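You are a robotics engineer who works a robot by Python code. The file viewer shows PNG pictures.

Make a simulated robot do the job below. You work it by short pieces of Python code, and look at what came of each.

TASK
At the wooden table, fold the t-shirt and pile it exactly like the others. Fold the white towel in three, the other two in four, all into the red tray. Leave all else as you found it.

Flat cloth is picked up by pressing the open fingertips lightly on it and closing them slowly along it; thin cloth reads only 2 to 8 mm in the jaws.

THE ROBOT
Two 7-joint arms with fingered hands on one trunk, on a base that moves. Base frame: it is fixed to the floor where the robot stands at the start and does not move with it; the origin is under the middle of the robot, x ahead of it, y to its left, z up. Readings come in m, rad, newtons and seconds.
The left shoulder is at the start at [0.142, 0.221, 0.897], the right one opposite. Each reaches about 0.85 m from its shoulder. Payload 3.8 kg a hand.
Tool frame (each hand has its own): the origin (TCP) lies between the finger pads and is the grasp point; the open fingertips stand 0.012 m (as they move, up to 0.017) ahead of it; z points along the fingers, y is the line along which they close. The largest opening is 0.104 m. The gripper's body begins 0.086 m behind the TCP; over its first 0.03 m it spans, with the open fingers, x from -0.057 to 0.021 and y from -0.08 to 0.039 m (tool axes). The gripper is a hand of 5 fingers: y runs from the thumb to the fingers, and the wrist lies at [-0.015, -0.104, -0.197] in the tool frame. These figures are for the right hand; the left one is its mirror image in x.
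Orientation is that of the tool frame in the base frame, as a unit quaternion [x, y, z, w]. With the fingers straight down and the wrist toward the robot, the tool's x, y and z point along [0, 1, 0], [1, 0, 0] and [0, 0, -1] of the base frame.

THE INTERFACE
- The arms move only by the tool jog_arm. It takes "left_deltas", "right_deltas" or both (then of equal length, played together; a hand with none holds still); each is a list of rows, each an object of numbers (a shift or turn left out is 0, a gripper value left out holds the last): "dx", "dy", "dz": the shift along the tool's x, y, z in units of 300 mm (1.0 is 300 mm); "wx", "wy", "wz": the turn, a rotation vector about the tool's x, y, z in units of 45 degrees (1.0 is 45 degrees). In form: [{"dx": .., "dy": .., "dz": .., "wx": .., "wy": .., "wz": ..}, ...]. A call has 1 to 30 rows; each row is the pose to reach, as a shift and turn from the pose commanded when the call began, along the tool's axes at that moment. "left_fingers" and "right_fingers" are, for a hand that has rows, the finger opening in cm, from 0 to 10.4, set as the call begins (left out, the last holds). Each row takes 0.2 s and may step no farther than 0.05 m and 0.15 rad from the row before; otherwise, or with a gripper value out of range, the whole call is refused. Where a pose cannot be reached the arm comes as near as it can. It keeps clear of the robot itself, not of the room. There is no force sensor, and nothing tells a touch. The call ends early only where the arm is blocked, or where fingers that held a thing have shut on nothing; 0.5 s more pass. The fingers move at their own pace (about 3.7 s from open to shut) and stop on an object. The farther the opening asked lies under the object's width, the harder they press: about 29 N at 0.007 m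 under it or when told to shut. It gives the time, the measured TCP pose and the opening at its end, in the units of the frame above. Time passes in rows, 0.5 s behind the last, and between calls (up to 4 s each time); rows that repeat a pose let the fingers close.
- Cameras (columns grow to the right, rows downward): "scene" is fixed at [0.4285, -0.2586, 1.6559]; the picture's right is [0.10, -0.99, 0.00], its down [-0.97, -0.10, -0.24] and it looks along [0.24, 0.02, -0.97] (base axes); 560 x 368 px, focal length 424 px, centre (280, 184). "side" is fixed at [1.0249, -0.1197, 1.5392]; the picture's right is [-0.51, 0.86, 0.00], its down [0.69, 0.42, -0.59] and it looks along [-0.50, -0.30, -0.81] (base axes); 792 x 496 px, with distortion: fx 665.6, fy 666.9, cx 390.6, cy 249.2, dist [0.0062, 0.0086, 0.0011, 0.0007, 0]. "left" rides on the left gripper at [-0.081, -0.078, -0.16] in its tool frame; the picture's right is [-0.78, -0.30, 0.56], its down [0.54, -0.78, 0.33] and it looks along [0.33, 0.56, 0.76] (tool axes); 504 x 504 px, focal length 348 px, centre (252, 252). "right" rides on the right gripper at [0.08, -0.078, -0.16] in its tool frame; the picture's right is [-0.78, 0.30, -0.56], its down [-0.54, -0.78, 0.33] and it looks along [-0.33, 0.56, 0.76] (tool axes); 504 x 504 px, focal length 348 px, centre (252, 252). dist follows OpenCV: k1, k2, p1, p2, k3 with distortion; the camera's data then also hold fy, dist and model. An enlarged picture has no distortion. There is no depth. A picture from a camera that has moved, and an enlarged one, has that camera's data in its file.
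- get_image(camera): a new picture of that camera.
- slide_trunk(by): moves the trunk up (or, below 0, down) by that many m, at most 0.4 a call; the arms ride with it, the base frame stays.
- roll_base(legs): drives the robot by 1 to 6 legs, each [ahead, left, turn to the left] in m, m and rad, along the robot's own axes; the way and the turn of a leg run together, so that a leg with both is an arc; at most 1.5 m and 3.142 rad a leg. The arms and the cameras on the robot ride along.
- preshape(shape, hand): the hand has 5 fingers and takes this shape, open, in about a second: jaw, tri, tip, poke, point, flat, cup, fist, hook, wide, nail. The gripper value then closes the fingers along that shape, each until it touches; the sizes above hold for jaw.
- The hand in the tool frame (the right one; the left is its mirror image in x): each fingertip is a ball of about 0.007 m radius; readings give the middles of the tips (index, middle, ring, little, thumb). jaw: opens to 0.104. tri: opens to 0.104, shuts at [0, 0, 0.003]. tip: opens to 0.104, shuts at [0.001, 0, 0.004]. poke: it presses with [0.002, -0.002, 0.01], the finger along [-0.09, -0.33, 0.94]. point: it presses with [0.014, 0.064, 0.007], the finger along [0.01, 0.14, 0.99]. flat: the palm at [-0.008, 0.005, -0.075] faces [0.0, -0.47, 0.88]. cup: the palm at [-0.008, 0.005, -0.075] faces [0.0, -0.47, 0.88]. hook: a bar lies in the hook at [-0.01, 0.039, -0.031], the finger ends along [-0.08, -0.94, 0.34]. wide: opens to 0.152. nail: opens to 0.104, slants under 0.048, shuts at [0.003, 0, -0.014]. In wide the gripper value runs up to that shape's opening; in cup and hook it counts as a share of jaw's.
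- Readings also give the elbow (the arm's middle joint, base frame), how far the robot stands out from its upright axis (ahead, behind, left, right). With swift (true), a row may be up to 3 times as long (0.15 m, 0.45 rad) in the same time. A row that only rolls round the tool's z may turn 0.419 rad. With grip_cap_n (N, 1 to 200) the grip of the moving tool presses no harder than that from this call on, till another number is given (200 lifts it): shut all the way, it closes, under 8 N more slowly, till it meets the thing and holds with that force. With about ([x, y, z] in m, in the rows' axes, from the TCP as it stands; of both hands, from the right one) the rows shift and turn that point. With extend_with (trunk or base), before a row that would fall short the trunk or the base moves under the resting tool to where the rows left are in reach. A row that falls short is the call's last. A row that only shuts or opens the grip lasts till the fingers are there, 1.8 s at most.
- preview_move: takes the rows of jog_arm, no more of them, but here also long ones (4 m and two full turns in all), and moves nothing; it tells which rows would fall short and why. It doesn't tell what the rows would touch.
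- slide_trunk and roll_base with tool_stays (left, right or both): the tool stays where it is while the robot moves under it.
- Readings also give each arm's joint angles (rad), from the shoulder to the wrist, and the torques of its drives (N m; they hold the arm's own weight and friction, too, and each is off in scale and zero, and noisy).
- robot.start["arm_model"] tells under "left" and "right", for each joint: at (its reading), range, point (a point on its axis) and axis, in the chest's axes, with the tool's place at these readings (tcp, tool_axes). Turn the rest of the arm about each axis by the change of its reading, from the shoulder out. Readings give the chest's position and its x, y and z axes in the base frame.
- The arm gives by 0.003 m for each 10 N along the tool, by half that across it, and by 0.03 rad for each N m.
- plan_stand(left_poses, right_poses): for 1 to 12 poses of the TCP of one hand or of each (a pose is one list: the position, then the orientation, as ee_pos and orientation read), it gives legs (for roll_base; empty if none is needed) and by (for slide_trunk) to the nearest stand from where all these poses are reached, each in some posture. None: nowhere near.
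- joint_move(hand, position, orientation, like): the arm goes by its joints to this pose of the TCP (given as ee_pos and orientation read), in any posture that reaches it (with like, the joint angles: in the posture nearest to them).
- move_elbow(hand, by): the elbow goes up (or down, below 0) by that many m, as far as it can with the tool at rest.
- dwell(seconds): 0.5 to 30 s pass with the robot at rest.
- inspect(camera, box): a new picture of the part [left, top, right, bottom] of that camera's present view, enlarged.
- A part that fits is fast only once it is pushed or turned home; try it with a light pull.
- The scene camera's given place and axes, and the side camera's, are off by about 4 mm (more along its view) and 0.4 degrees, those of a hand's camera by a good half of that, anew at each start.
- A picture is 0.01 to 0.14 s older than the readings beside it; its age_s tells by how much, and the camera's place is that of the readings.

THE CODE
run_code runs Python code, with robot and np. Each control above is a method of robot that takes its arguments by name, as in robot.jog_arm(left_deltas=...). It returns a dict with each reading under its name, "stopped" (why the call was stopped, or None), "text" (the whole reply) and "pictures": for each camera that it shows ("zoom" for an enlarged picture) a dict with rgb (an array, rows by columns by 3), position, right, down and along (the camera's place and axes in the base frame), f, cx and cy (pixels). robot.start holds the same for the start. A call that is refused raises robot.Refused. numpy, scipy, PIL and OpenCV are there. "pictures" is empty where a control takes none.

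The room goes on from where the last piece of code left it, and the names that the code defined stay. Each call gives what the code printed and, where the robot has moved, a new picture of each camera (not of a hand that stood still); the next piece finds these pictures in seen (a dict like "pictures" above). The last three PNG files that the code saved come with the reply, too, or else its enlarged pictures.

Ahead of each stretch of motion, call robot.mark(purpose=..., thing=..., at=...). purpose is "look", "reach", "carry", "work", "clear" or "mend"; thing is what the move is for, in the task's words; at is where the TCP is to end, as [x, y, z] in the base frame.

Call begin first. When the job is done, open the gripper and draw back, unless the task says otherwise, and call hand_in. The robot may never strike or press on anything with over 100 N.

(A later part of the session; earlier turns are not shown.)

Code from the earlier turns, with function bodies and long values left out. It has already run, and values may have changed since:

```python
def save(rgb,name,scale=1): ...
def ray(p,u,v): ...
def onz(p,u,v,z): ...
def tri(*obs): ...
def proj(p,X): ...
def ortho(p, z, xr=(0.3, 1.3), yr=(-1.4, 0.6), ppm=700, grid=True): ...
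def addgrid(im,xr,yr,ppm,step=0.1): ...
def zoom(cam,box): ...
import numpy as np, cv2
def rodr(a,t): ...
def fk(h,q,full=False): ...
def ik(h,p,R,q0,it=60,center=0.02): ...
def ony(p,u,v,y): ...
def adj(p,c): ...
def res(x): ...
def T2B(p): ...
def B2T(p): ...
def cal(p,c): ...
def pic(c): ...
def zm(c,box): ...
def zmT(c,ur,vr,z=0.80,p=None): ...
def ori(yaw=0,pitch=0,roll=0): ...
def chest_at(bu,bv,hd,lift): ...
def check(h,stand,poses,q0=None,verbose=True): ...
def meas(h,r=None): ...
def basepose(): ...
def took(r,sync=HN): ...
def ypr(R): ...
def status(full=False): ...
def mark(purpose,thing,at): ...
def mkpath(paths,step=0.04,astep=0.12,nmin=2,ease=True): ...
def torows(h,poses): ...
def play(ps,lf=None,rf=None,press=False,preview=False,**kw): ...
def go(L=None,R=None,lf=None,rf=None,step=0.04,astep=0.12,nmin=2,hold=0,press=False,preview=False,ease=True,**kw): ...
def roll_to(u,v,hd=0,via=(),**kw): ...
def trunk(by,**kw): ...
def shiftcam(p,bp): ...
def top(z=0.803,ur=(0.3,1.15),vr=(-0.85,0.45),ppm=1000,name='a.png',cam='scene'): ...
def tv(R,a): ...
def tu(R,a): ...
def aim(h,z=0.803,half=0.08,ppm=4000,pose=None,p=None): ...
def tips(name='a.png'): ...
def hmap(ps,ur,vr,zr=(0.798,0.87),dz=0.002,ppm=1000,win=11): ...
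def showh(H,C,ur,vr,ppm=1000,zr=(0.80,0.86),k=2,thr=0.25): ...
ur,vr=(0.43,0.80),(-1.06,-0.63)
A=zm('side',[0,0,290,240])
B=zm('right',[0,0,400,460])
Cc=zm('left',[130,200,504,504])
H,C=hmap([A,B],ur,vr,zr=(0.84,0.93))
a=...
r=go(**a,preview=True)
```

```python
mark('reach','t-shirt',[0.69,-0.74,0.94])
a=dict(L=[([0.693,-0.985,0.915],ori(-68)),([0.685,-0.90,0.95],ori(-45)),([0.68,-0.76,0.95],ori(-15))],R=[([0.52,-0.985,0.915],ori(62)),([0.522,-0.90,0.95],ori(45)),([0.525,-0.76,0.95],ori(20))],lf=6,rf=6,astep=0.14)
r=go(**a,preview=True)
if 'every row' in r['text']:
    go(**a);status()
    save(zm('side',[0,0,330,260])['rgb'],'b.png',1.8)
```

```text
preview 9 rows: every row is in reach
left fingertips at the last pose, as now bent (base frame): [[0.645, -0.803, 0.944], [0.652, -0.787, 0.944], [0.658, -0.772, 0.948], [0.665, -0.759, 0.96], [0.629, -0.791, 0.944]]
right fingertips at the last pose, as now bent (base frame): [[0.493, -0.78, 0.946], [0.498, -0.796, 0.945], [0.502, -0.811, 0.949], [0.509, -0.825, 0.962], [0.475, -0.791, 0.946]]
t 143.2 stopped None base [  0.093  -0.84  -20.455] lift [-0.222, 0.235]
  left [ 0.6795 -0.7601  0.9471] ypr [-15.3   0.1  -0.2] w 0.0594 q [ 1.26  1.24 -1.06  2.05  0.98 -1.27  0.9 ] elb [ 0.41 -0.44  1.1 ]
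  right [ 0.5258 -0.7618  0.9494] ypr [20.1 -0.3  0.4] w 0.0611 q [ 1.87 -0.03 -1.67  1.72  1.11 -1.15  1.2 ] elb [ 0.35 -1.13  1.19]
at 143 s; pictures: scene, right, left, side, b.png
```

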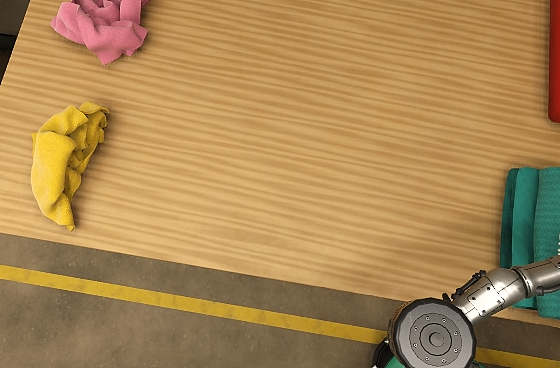

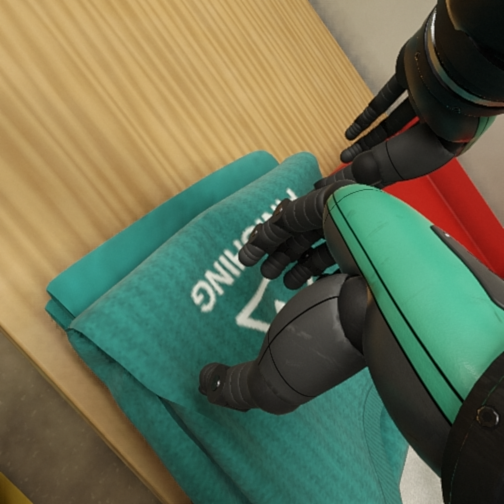

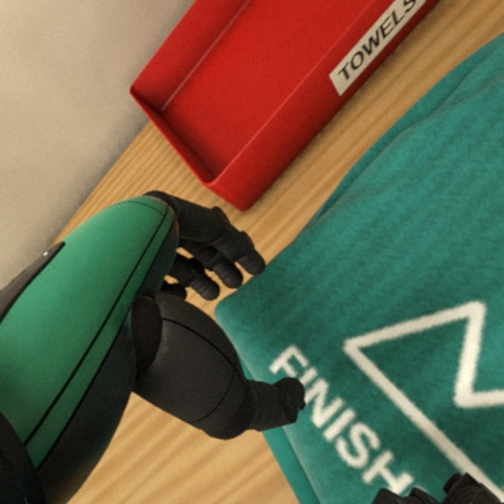

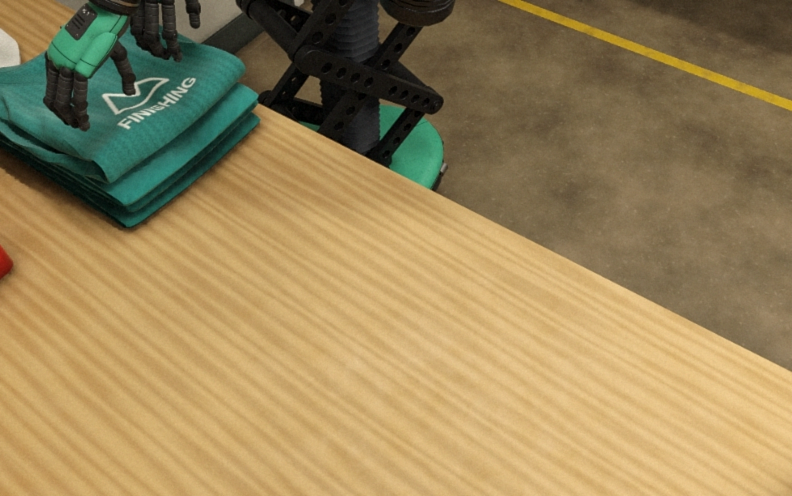

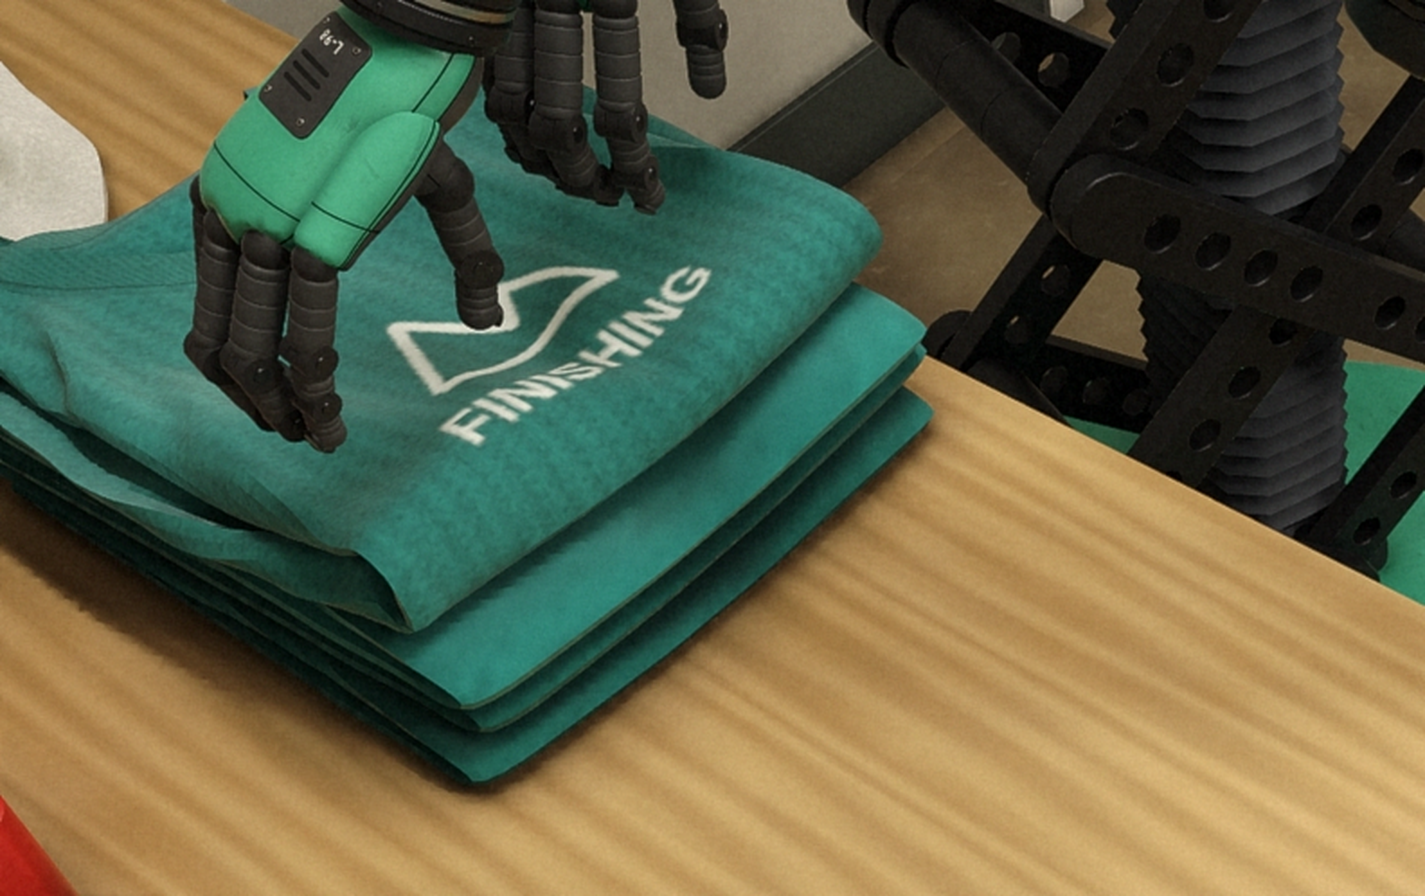

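```python
Z=zm('side',[0,0,330,260]);Rr=pic('right');Ll=pic('left');S=pic('scene')
k=1.8
print('F',tri((Z,440/k,428/k),(Ll,293,345)),tri((Z,478/k,444/k),(Ll,271,362)))
print('logo corner',tri((Z,434/k,393/k),(Ll,345,346)),'peak',tri((Z,385/k,326/k),(Ll,479,302)))
print('G',tri((Z,700/k,270/k),(Rr,200,305)))
print('near fold corner',tri((Z,872/k,262/k),(Rr,70,332)))
print('far fold corner',tri((Z,412/k,630/k),(S,541,169)),tri((Z,412/k,630/k),(Rr,308,153)))
print('pile corner',tri((Z,470/k,706/k),(S,518.4,167.2)))
```

```text
F (array([ 0.6764, -0.7489,  0.9036]), [0.0021, 0.0021]) (array([ 0.6764, -0.7297,  0.9048]), [0.0039, 0.0039])
logo corner (array([ 0.658 , -0.7735,  0.8957]), [0.0003, 0.0003]) peak (array([ 0.6308, -0.8435,  0.8772]), [0.0013, 0.0013])
G (array([ 0.5368, -0.7489,  0.8876]), [0.0029, 0.0029])
near fold corner (array([ 0.4721, -0.7095,  0.8648]), [0.0002, 0.0002])
far fold corner (array([ 0.7419, -0.7045,  0.8737]), [0.0002, 0.0002]) (array([ 0.7475, -0.7092,  0.8834]), [0.0111, 0.0111])
pile corner (array([ 0.7474, -0.674 ,  0.8529]), [0.0015, 0.0015])
at 143 s; pictures: 237_zoom.png
```

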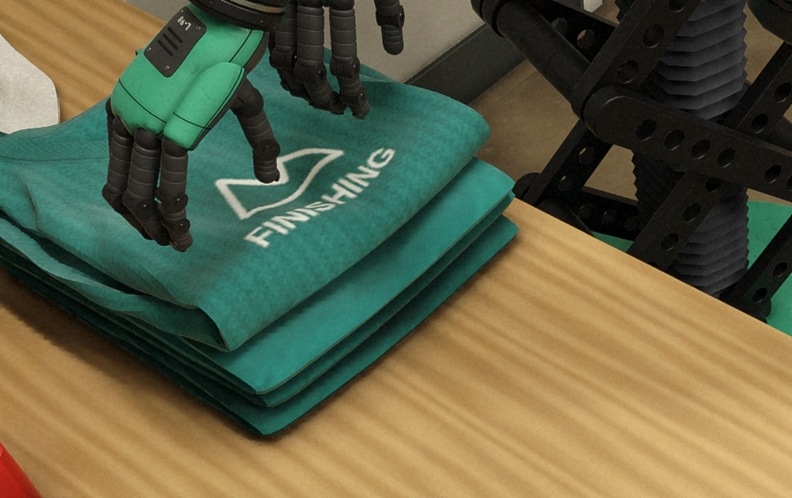

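```python
mark('work','t-shirt',[0.68,-0.735,0.875])
go(L=[([0.68,-0.772,0.912],ori(-10)),([0.68,-0.755,0.884],ori(-10)),([0.68,-0.737,0.874],ori(-10))],R=[([0.532,-0.757,0.908],ori(12)),([0.532,-0.74,0.881],ori(12)),([0.532,-0.722,0.871],ori(12))],lf=7.5,rf=7.5,step=0.01,press=True);status(True)
save(zm('side',[0,0,330,260])['rgb'],'b.png',1.8)
```

```text
off left [-0.0003 -0.0042  0.0067] 0.012
  off right [-0.0015 -0.0024  0.0046] 0.006
t 145.9 stopped None base [  0.093  -0.84  -20.455] lift [-0.222, 0.235]
  left [ 0.6797 -0.7412  0.8807] ypr [-10.3   0.7  -0.1] w 0.0785 q [ 1.14  1.28 -1.13  2.05  0.82 -1.15  1.04] elb [ 0.4  -0.43  1.09]
    tips [[-0.0079, 0.0447, 0.004], [0.0095, 0.0454, 0.0038], [0.0273, 0.0446, 0.0001], [0.0427, 0.0435, -0.0115], [-0.0004, -0.0449, 0.0039]] tq [6.18, 5.28, 5.17, -1.19, 0.01, -1.4, 0.0]
  right [ 0.5305 -0.7244  0.8756] ypr [12.1 -0.2 -0.3] w 0.0697 q [ 1.48 -0.2  -1.6   1.54  0.74 -1.35  1.25] elb [ 0.35 -1.08  1.08]
    tips [[0.0054, 0.0414, 0.0043], [-0.0108, 0.0405, 0.004], [-0.0268, 0.0395, 0.0004], [-0.0415, 0.0419, -0.0124], [-0.0052, -0.0426, 0.0029]] tq [7.36, -2.49, 3.83, 1.11, -0.29, 0.51, 0.19]
at 146 s; pictures: scene, right, left, side, b.png
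```

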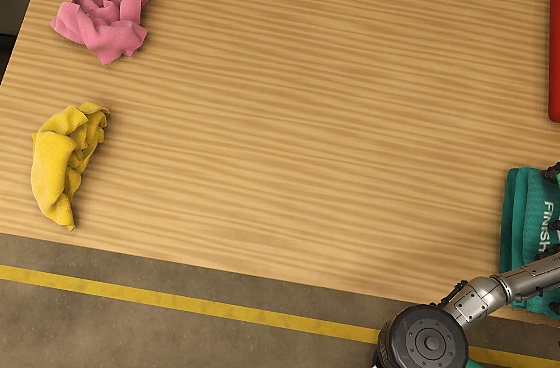

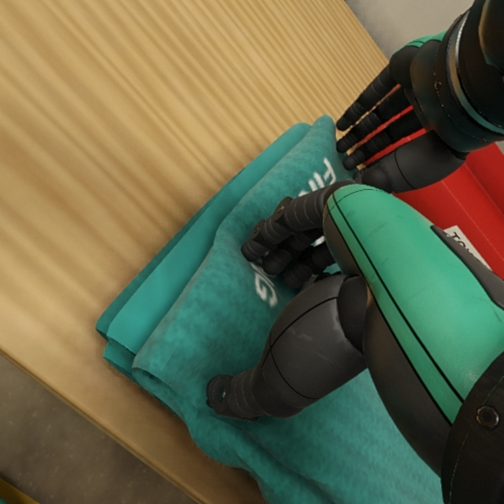

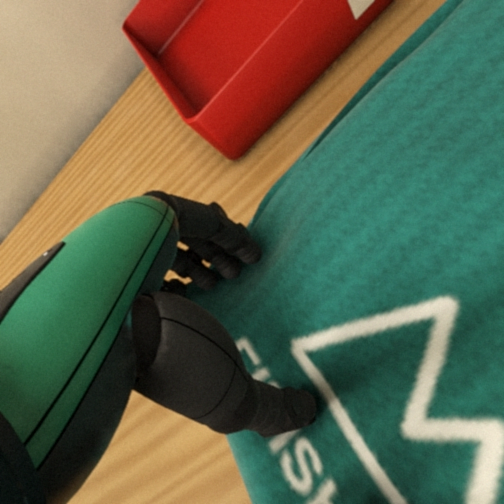

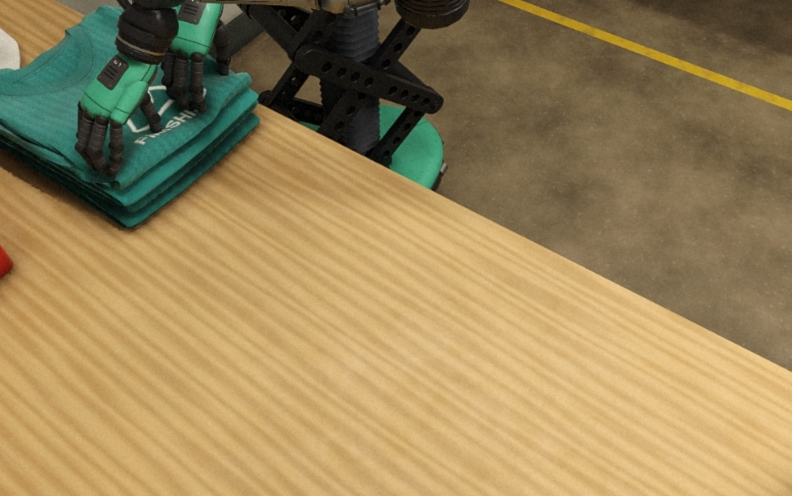

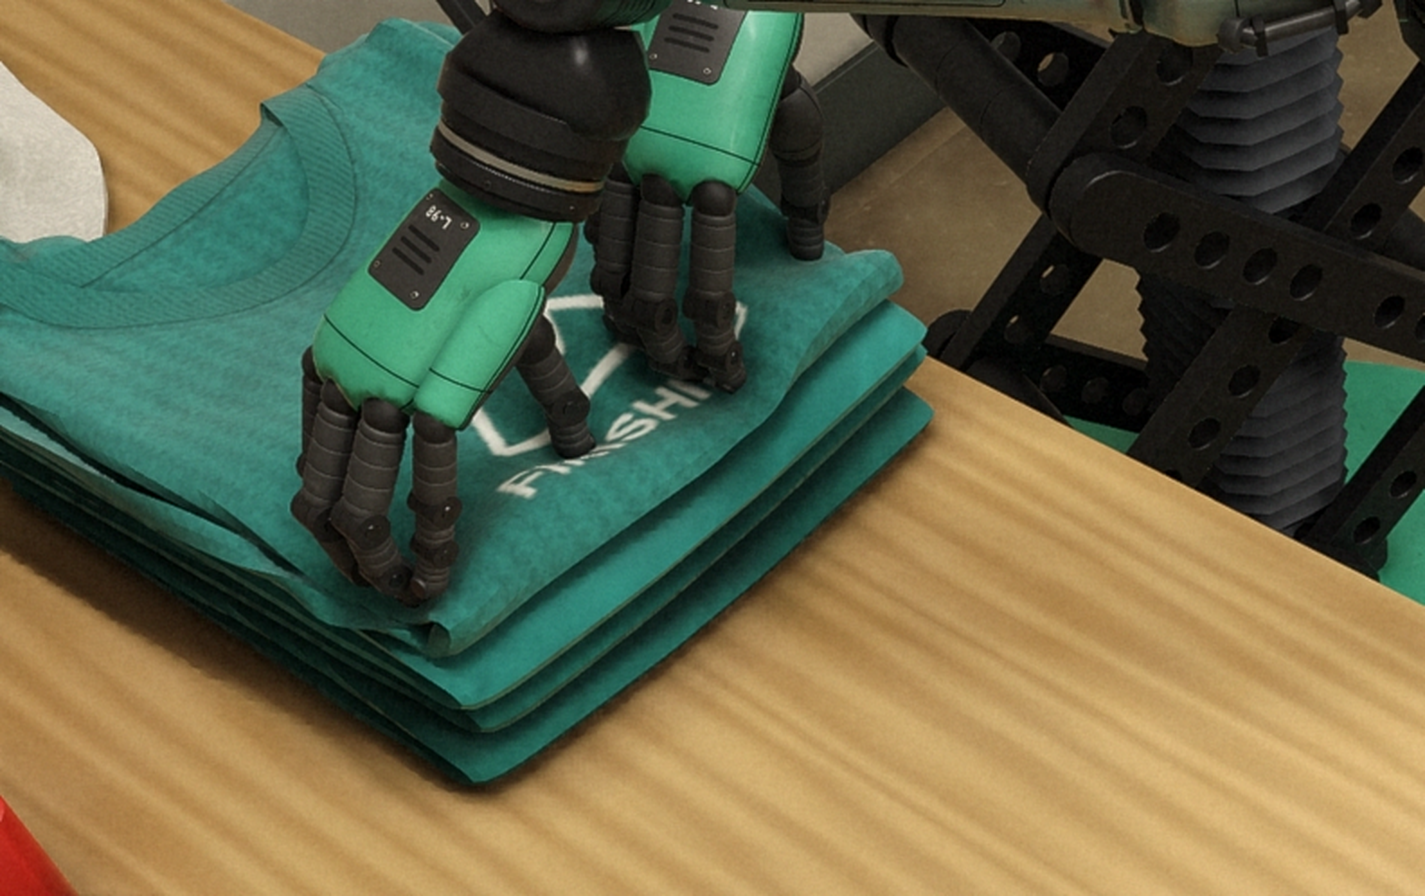

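```python
mark('clear','t-shirt',[0.72,-0.9,1.03])
go(L=[([0.68,-0.741,0.92],ori(-10)),([0.70,-0.80,1.0],ori(-35)),([0.72,-0.93,1.04],ori(-70))],R=[([0.53,-0.724,0.915],ori(12)),([0.53,-0.85,1.0],ori(20)),([0.55,-1.17,1.04],ori(35))],lf=2.5,rf=2.5,astep=0.14);status()
save(zm('side',[0,0,330,260])['rgb'],'b.png',1.8)
import os;print(sorted(os.listdir('pics'))[-12:])
```

```text
STOPPED stopped in row 5 (left hand): the held thing left the tool; the commanded pose is now the measured one
t 147.3 stopped stopped in row 5 (left hand): the held thing left the tool; the commanded pose is now the measured one base [  0.093  -0.84  -20.455] lift [-0.222, 0.234]
  left [ 0.6922 -0.7754  0.9799] ypr [-25.3  -0.    0.4] w 0.0241 q [ 1.32  1.19 -1.02  1.96  1.12 -1.27  0.65] elb [ 0.43 -0.45  1.11]
  right [ 0.5295 -0.7917  0.9776] ypr [16.9  0.1  0.1] w 0.0237 q [ 1.72  0.04 -1.49  1.78  1.01 -1.35  1.13] elb [ 0.34 -1.15  1.15]
['242_zoom.json', '242_zoom.png', '243_left.json', '243_left.png', '243_right.json', '243_right.png', '243_scene.json', '243_scene.png', '243_side.json', '243_side.png', '245_zoom.json', '245_zoom.png']
at 147 s; pictures: scene, right, left, side, b.png
```

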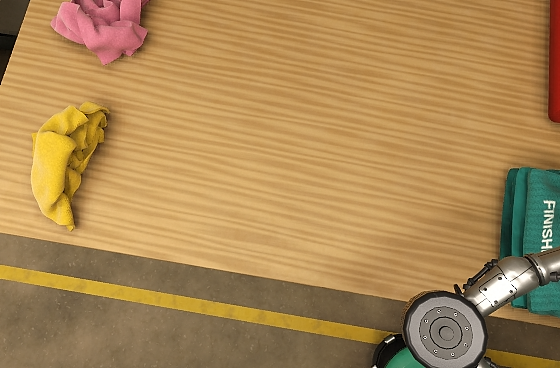

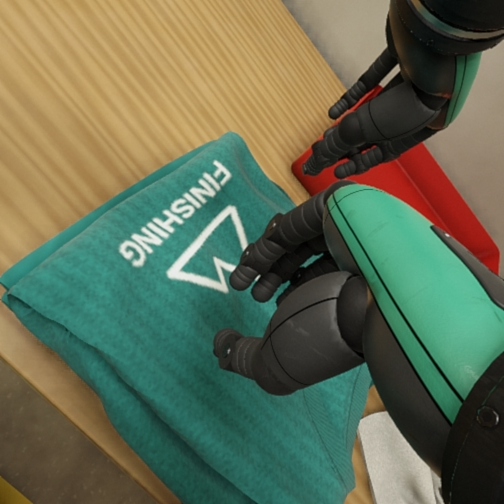

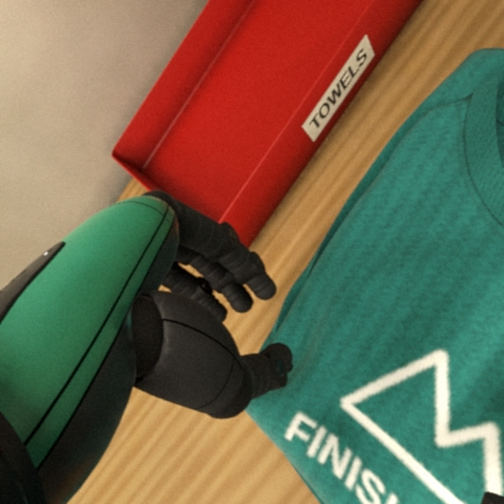

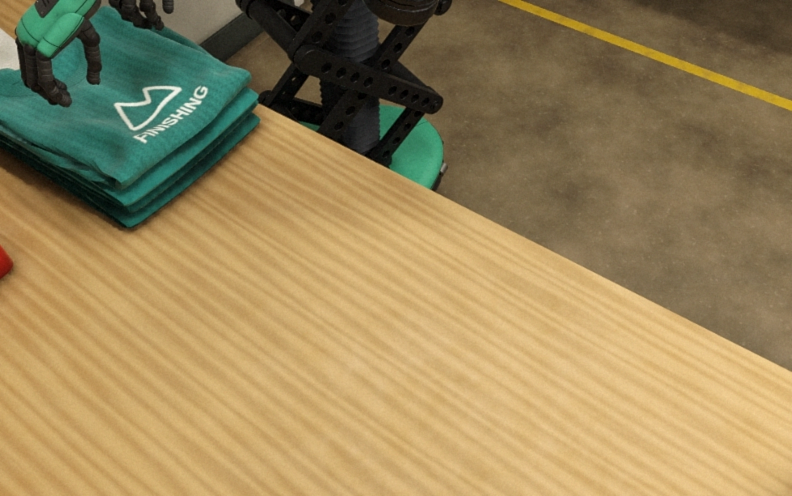

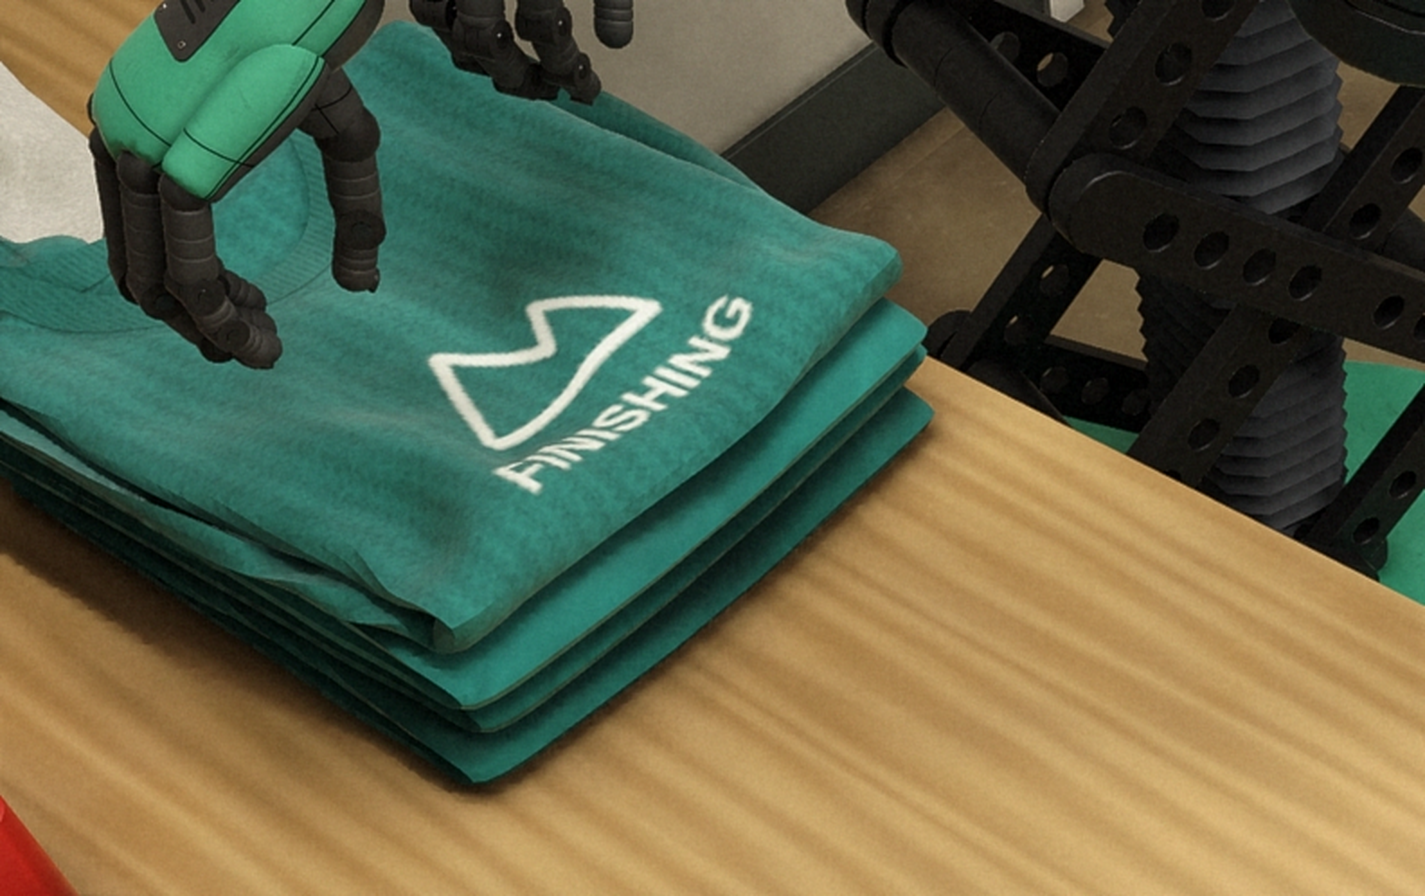

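```python
mark('reach','white towel',[0.55,-1.17,1.04])
a=dict(L=[([0.72,-0.95,1.04],ori(-70))],R=[([0.53,-1.19,1.03],ori(40))],astep=0.14)
r=go(**a,preview=True)
if 'every row' in r['text']:
    go(**a);status()
    Ll=pic('left');Rr=pic('right')
    save(np.hstack([ortho(Ll,0.815,(0.4,0.95),(-1.4,-0.85),1500),ortho(Rr,0.815,(0.4,0.95),(-1.4,-0.85),1500)]),'a.png')
```

```text
preview 12 rows: every row is in reach
left fingertips at the last pose, as now bent (base frame): [[0.67, -1.005, 1.036], [0.686, -1.001, 1.036], [0.702, -0.996, 1.04], [0.717, -0.993, 1.052], [0.664, -0.966, 1.037]]
right fingertips at the last pose, as now bent (base frame): [[0.479, -1.199, 1.026], [0.49, -1.212, 1.026], [0.5, -1.224, 1.03], [0.51, -1.235, 1.042], [0.452, -1.226, 1.027]]
t 150.3 stopped None base [  0.093  -0.84  -20.455] lift [-0.222, 0.234]
  left [ 0.7199 -0.9487  1.04  ] ypr [-69.9   0.2  -0.3] w 0.0246 q [ 1.54  0.58 -1.    1.3   1.43 -1.35 -0.23] elb [ 0.5  -0.61  1.11]
  right [ 0.5301 -1.1899  1.0298] ypr [39.7 -0.1  0.1] w 0.0239 q [ 1.6   1.   -1.19  1.7   1.77 -1.26 -0.36] elb [ 0.15 -1.34  1.13]
at 150 s; pictures: scene, right, left, side, a.png
```

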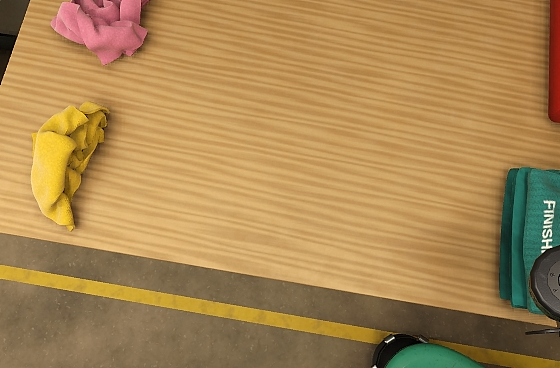

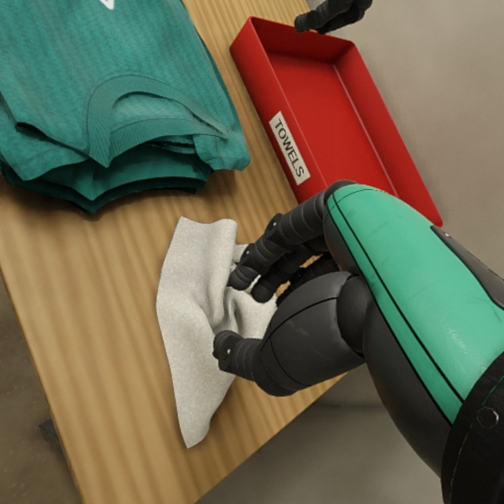

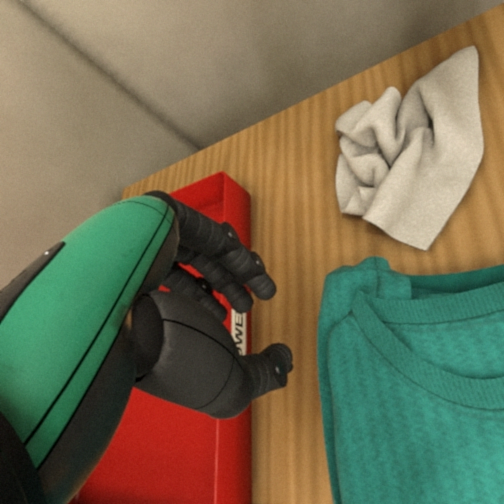

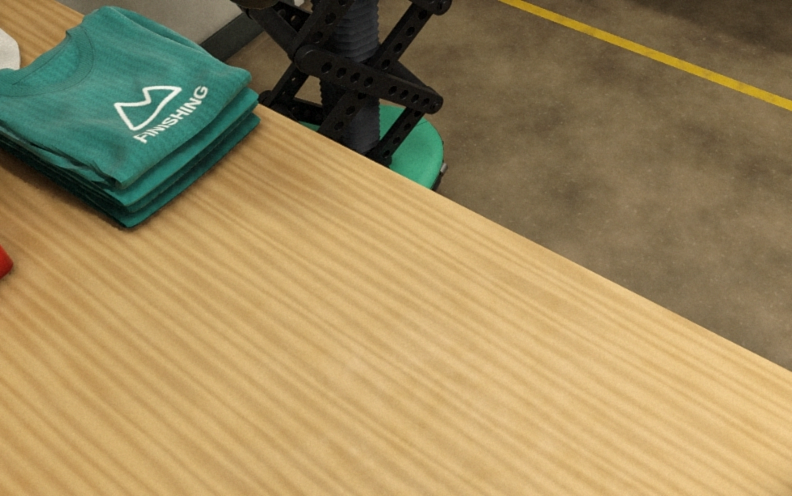

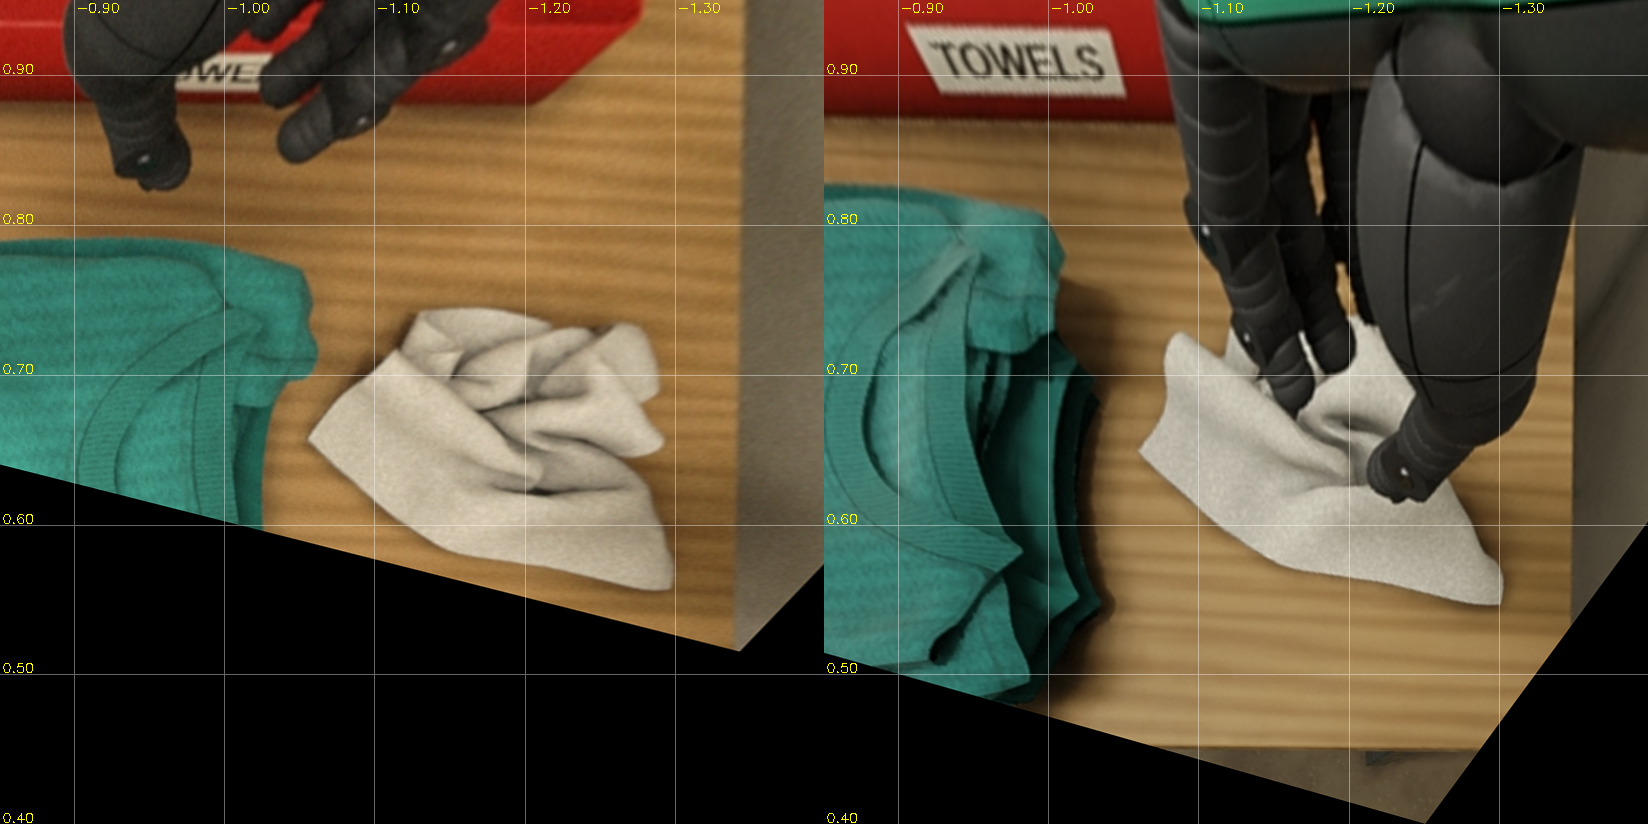

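```python
ZL=zm('left',[320,30,504,270]);ZR=zm('right',[130,190,310,470]);ZS=zm('right',[0,0,270,230])
save(np.hstack([ZL['rgb'],ZR['rgb']]),'a.png',1.8);save(ZS['rgb'],'b.png',2)
print('c1',tri((Ll,429,250),(Rr,182,217)));print('c2',tri((Ll,476,46),(Rr,187,447)))
print('far collar pt',tri((Ll,357,293),(Rr,228,131)),'flap',tri((Ll,328,272),(Rr,250,163)))
D=pic('side');print('near collar pt',tri((D,66,32),(Rr,105,166)),'near shoulder',tri((D,104,6),(Rr,22,165)))
```

```text
c1 (array([ 0.6551, -1.0583,  0.8064]), [0.0001, 0.0001])
c2 (array([ 0.5525, -1.3043,  0.8036]), [0.0017, 0.0017])
far collar pt (array([ 0.709 , -0.9958,  0.8983]), [0.0029, 0.0029]) flap (array([ 0.7426, -1.0299,  0.8762]), [0.0022, 0.0022])
near collar pt (array([ 0.5558, -1.0107,  0.8723]), [0.0004, 0.0004]) near shoulder (array([ 0.4824, -1.0046,  0.8798]), [0.0037, 0.0037])
at 150 s; pictures: a.png, b.png
```

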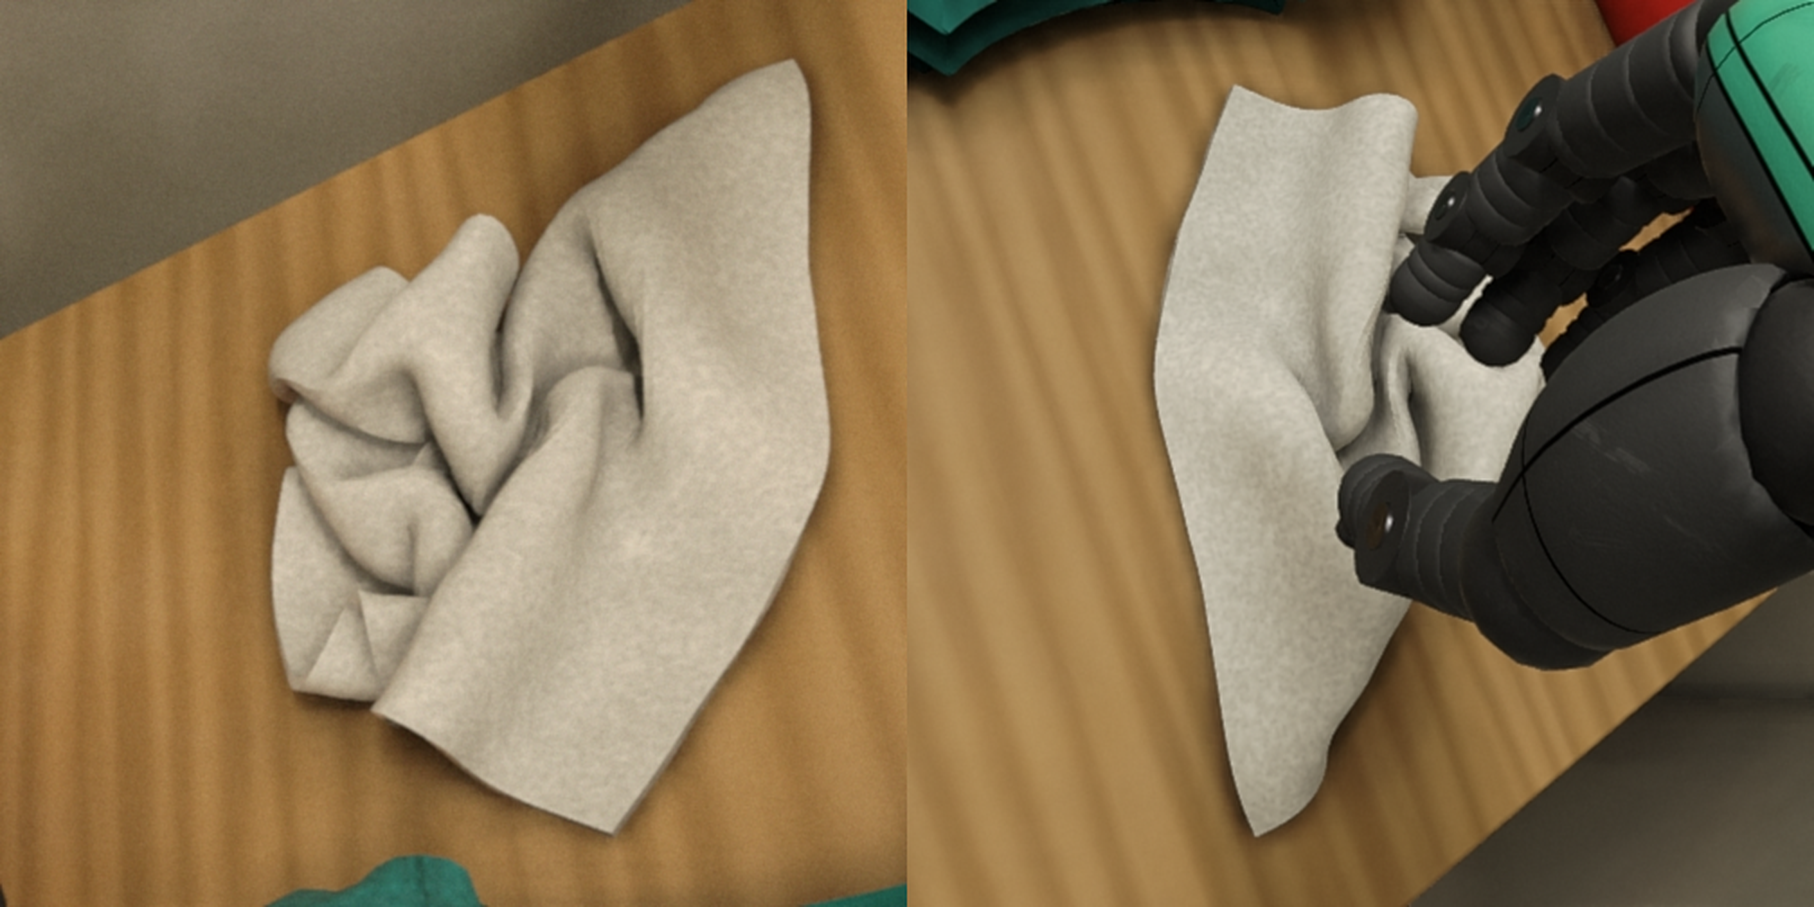

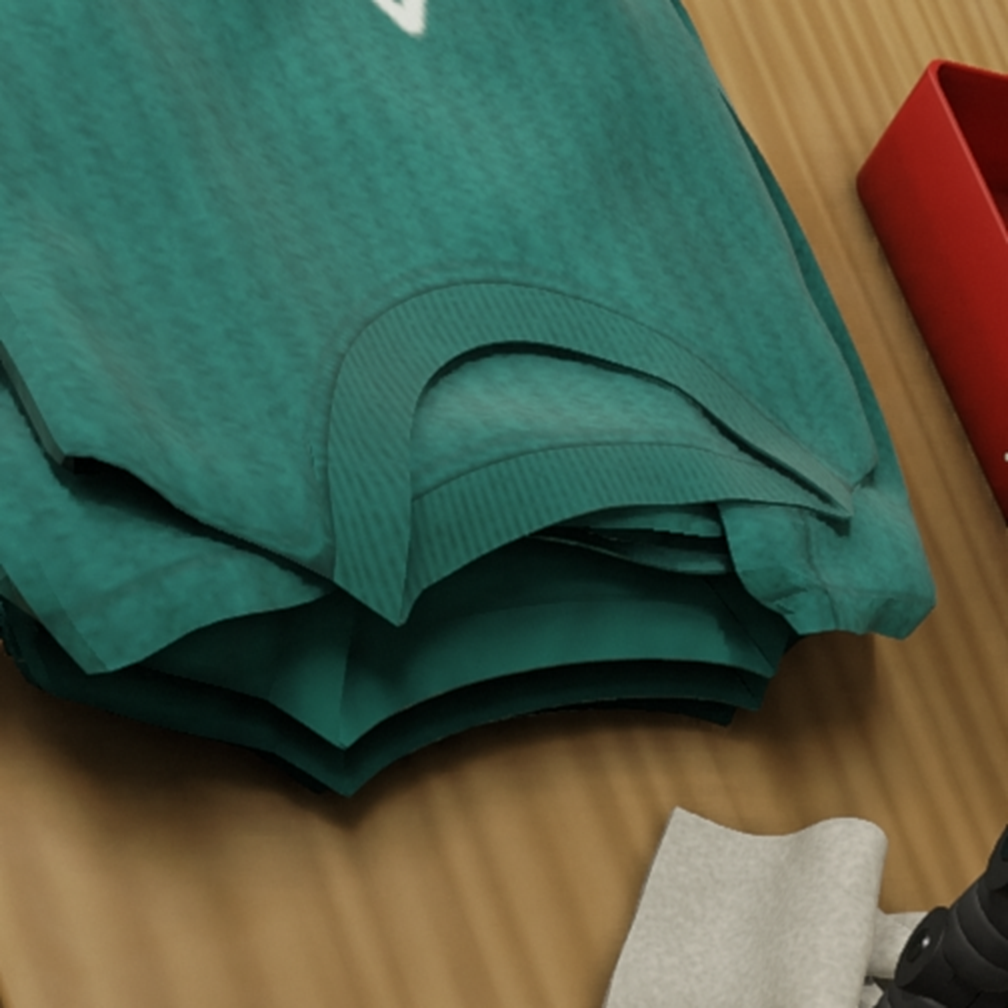

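```python
def dirv(a): return np.array([np.cos(np.radians(a)),np.sin(np.radians(a)),0])
c1=np.array([0.6551,-1.0583,0.84]);c2=np.array([0.5525,-1.3043,0.84])
yL,yR=-76,42
gL=c1+0.023*dirv(-82);gR=c2+0.025*dirv(46)
mark('reach','white towel',gL)
a=dict(L=[(gL+[0.005,0,0.10],ori(yL)),(gL,ori(yL))],R=[(gR+[0,0.01,0.08],ori(yR)),(gR,ori(yR))])
r=go(**a,preview=True)
if 'every row' in r['text']:
    go(**a);status();save(np.hstack([aim('left',0.805),aim('right',0.805)]),'a.png')
```

```text
preview 9 rows: every row is in reach
left fingertips at the last pose, as now bent (base frame): [[0.599, -1.133, 0.836], [0.616, -1.131, 0.836], [0.632, -1.128, 0.84], [0.648, -1.127, 0.852], [0.598, -1.093, 0.837]]
right fingertips at the last pose, as now bent (base frame): [[0.514, -1.297, 0.837], [0.526, -1.309, 0.837], [0.536, -1.322, 0.841], [0.547, -1.332, 0.853], [0.488, -1.326, 0.838]]
t 152.7 stopped None base [  0.093  -0.84  -20.455] lift [-0.222, 0.234]
  left [ 0.6588 -1.0806  0.8392] ypr [-76.1  -0.2  -0.1] w 0.0246 q [ 1.3   0.29 -1.21  1.15  1.25 -0.98 -0.23] elb [ 0.49 -0.69  1.04]
  right [ 0.5712 -1.2857  0.8398] ypr [42.4 -0.   0. ] w 0.0239 q [ 1.32  0.86 -1.26  1.2   1.84 -1.06 -0.94] elb [ 0.18 -1.32  1.07]
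at 153 s; pictures: scene, right, left, side, a.png
```

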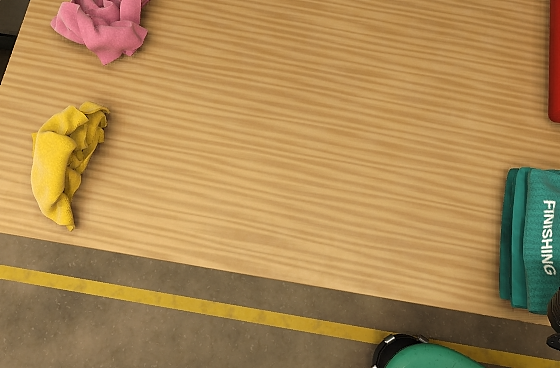

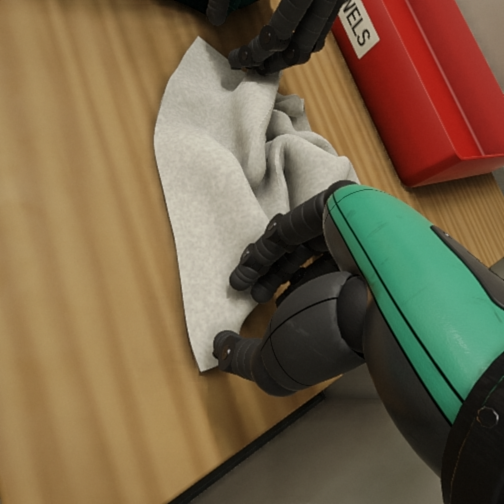

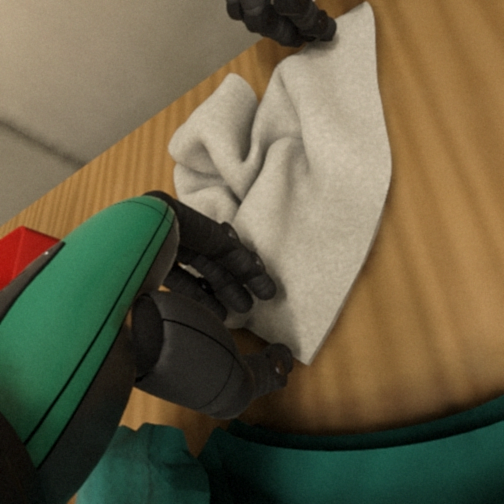

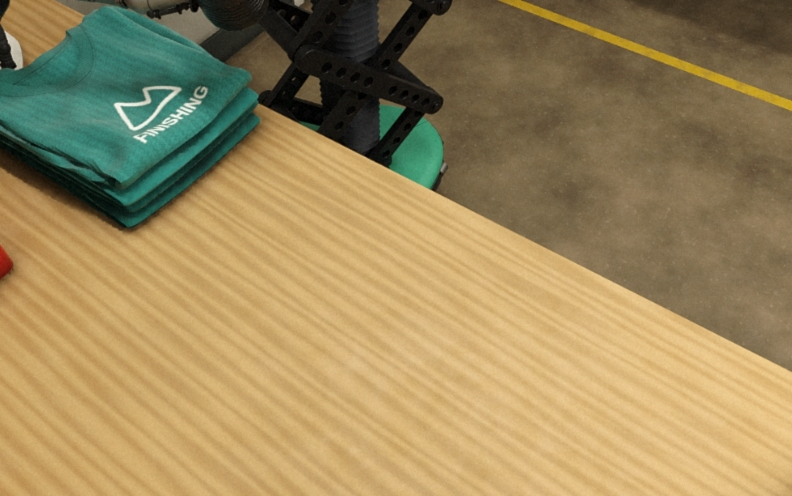

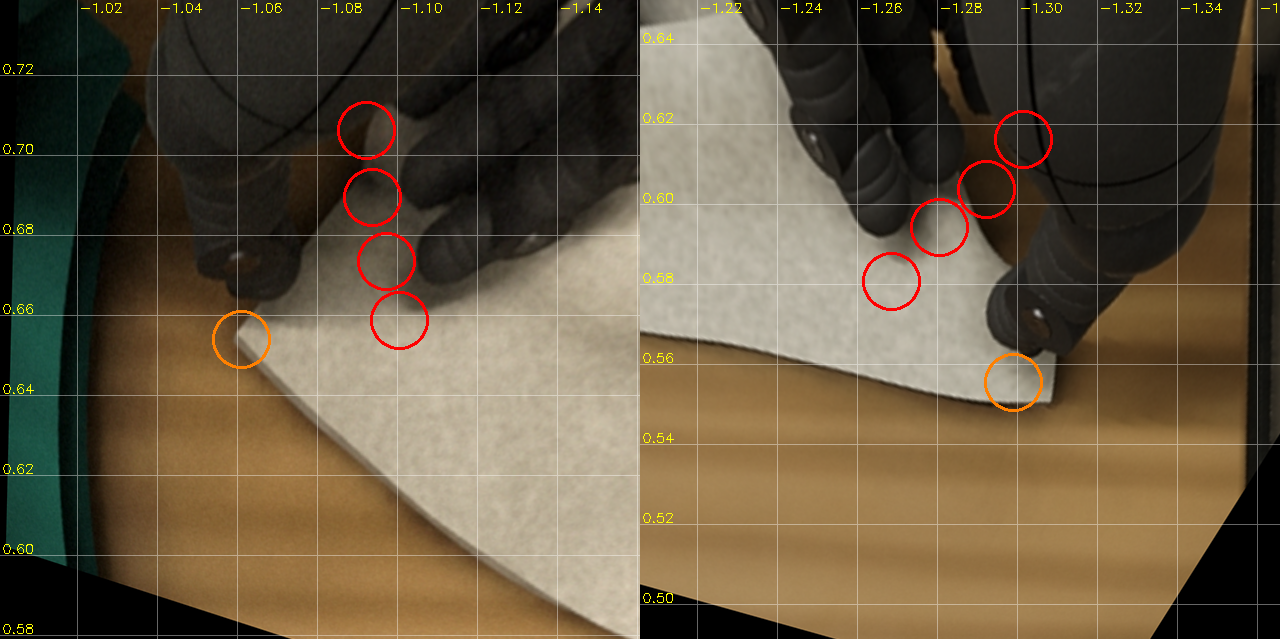

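```python
gL=np.array([0.656,-1.084,0.8145]);gR=np.array([0.568,-1.290,0.8115])
go(L=[(gL,ori(yL))],R=[(gR,ori(yR))],step=0.012,press=True)
go(L=[(gL,ori(yL))],R=[(gR,ori(yR))],lf=0,rf=0,nmin=2,hold=3,press=True,grip_cap_n=18);status(True)
mark('carry','white towel',[0.66,-1.08,1.2])
go(L=[([0.656,-1.084,0.85],ori(yL)),([0.658,-1.083,0.91],ori(-72))],R=[([0.568,-1.29,0.847],ori(yR)),([0.567,-1.292,0.907],ori(32))],step=0.025);status()
tips()
```

```text
off left [-0.0005  0.0001  0.0048] 0.01
  off right [0.0011 0.0028 0.0073] 0.012
  off left [-0.0013 -0.0003  0.0053] 0.007
  off right [0.0002 0.0018 0.0067] 0.01
t 156.7 stopped None base [  0.093  -0.84  -20.455] lift [-0.222, 0.234]
  left [ 0.6547 -1.0843  0.8198] ypr [-76.2   0.2   0.2] w 0.0 q [ 1.26  0.27 -1.21  1.12  1.23 -0.94 -0.25] elb [ 0.48 -0.69  1.03]
    tips [[-0.0094, 0.0008, 0.0032], [0.0103, 0.0029, 0.0043], [0.0279, 0.0004, 0.0006], [0.0426, 0.0015, -0.0128], [-0.0004, -0.0021, 0.0021]] tq [14.3, -1.81, 5.58, 1.64, -0.08, 0.08, 0.12]
  right [ 0.5682 -1.2882  0.8182] ypr [41.9  0.5 -0.3] w 0.0006 q [ 1.27  0.85 -1.25  1.17  1.84 -1.02 -0.98] elb [ 0.18 -1.32  1.06]
    tips [[0.0047, 0.0059, 0.0042], [-0.0115, 0.0157, 0.0017], [-0.0272, 0.0072, 0.0013], [-0.0419, 0.0099, -0.0124], [-0.0042, 0.0057, -0.0005]] tq [8.83, 2.69, 3.06, 0.07, -0.39, -0.01, -0.13]
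t 158.4 stopped None base [  0.093  -0.84  -20.455] lift [-0.222, 0.234]
  left [ 0.6575 -1.0825  0.9108] ypr [-72.1   0.2   0.3] w 0.0 q [ 1.4   0.31 -1.18  1.25  1.22 -1.09 -0.07] elb [ 0.5  -0.69  1.06]
  right [ 0.5667 -1.2917  0.9081] ypr [32.   0.1 -0.1] w 0.0023 q [ 1.42  0.96 -1.26  1.38  1.75 -1.06 -0.62] elb [ 0.16 -1.34  1.1 ]
at 158 s; pictures: scene, right, left, side, a.png
```

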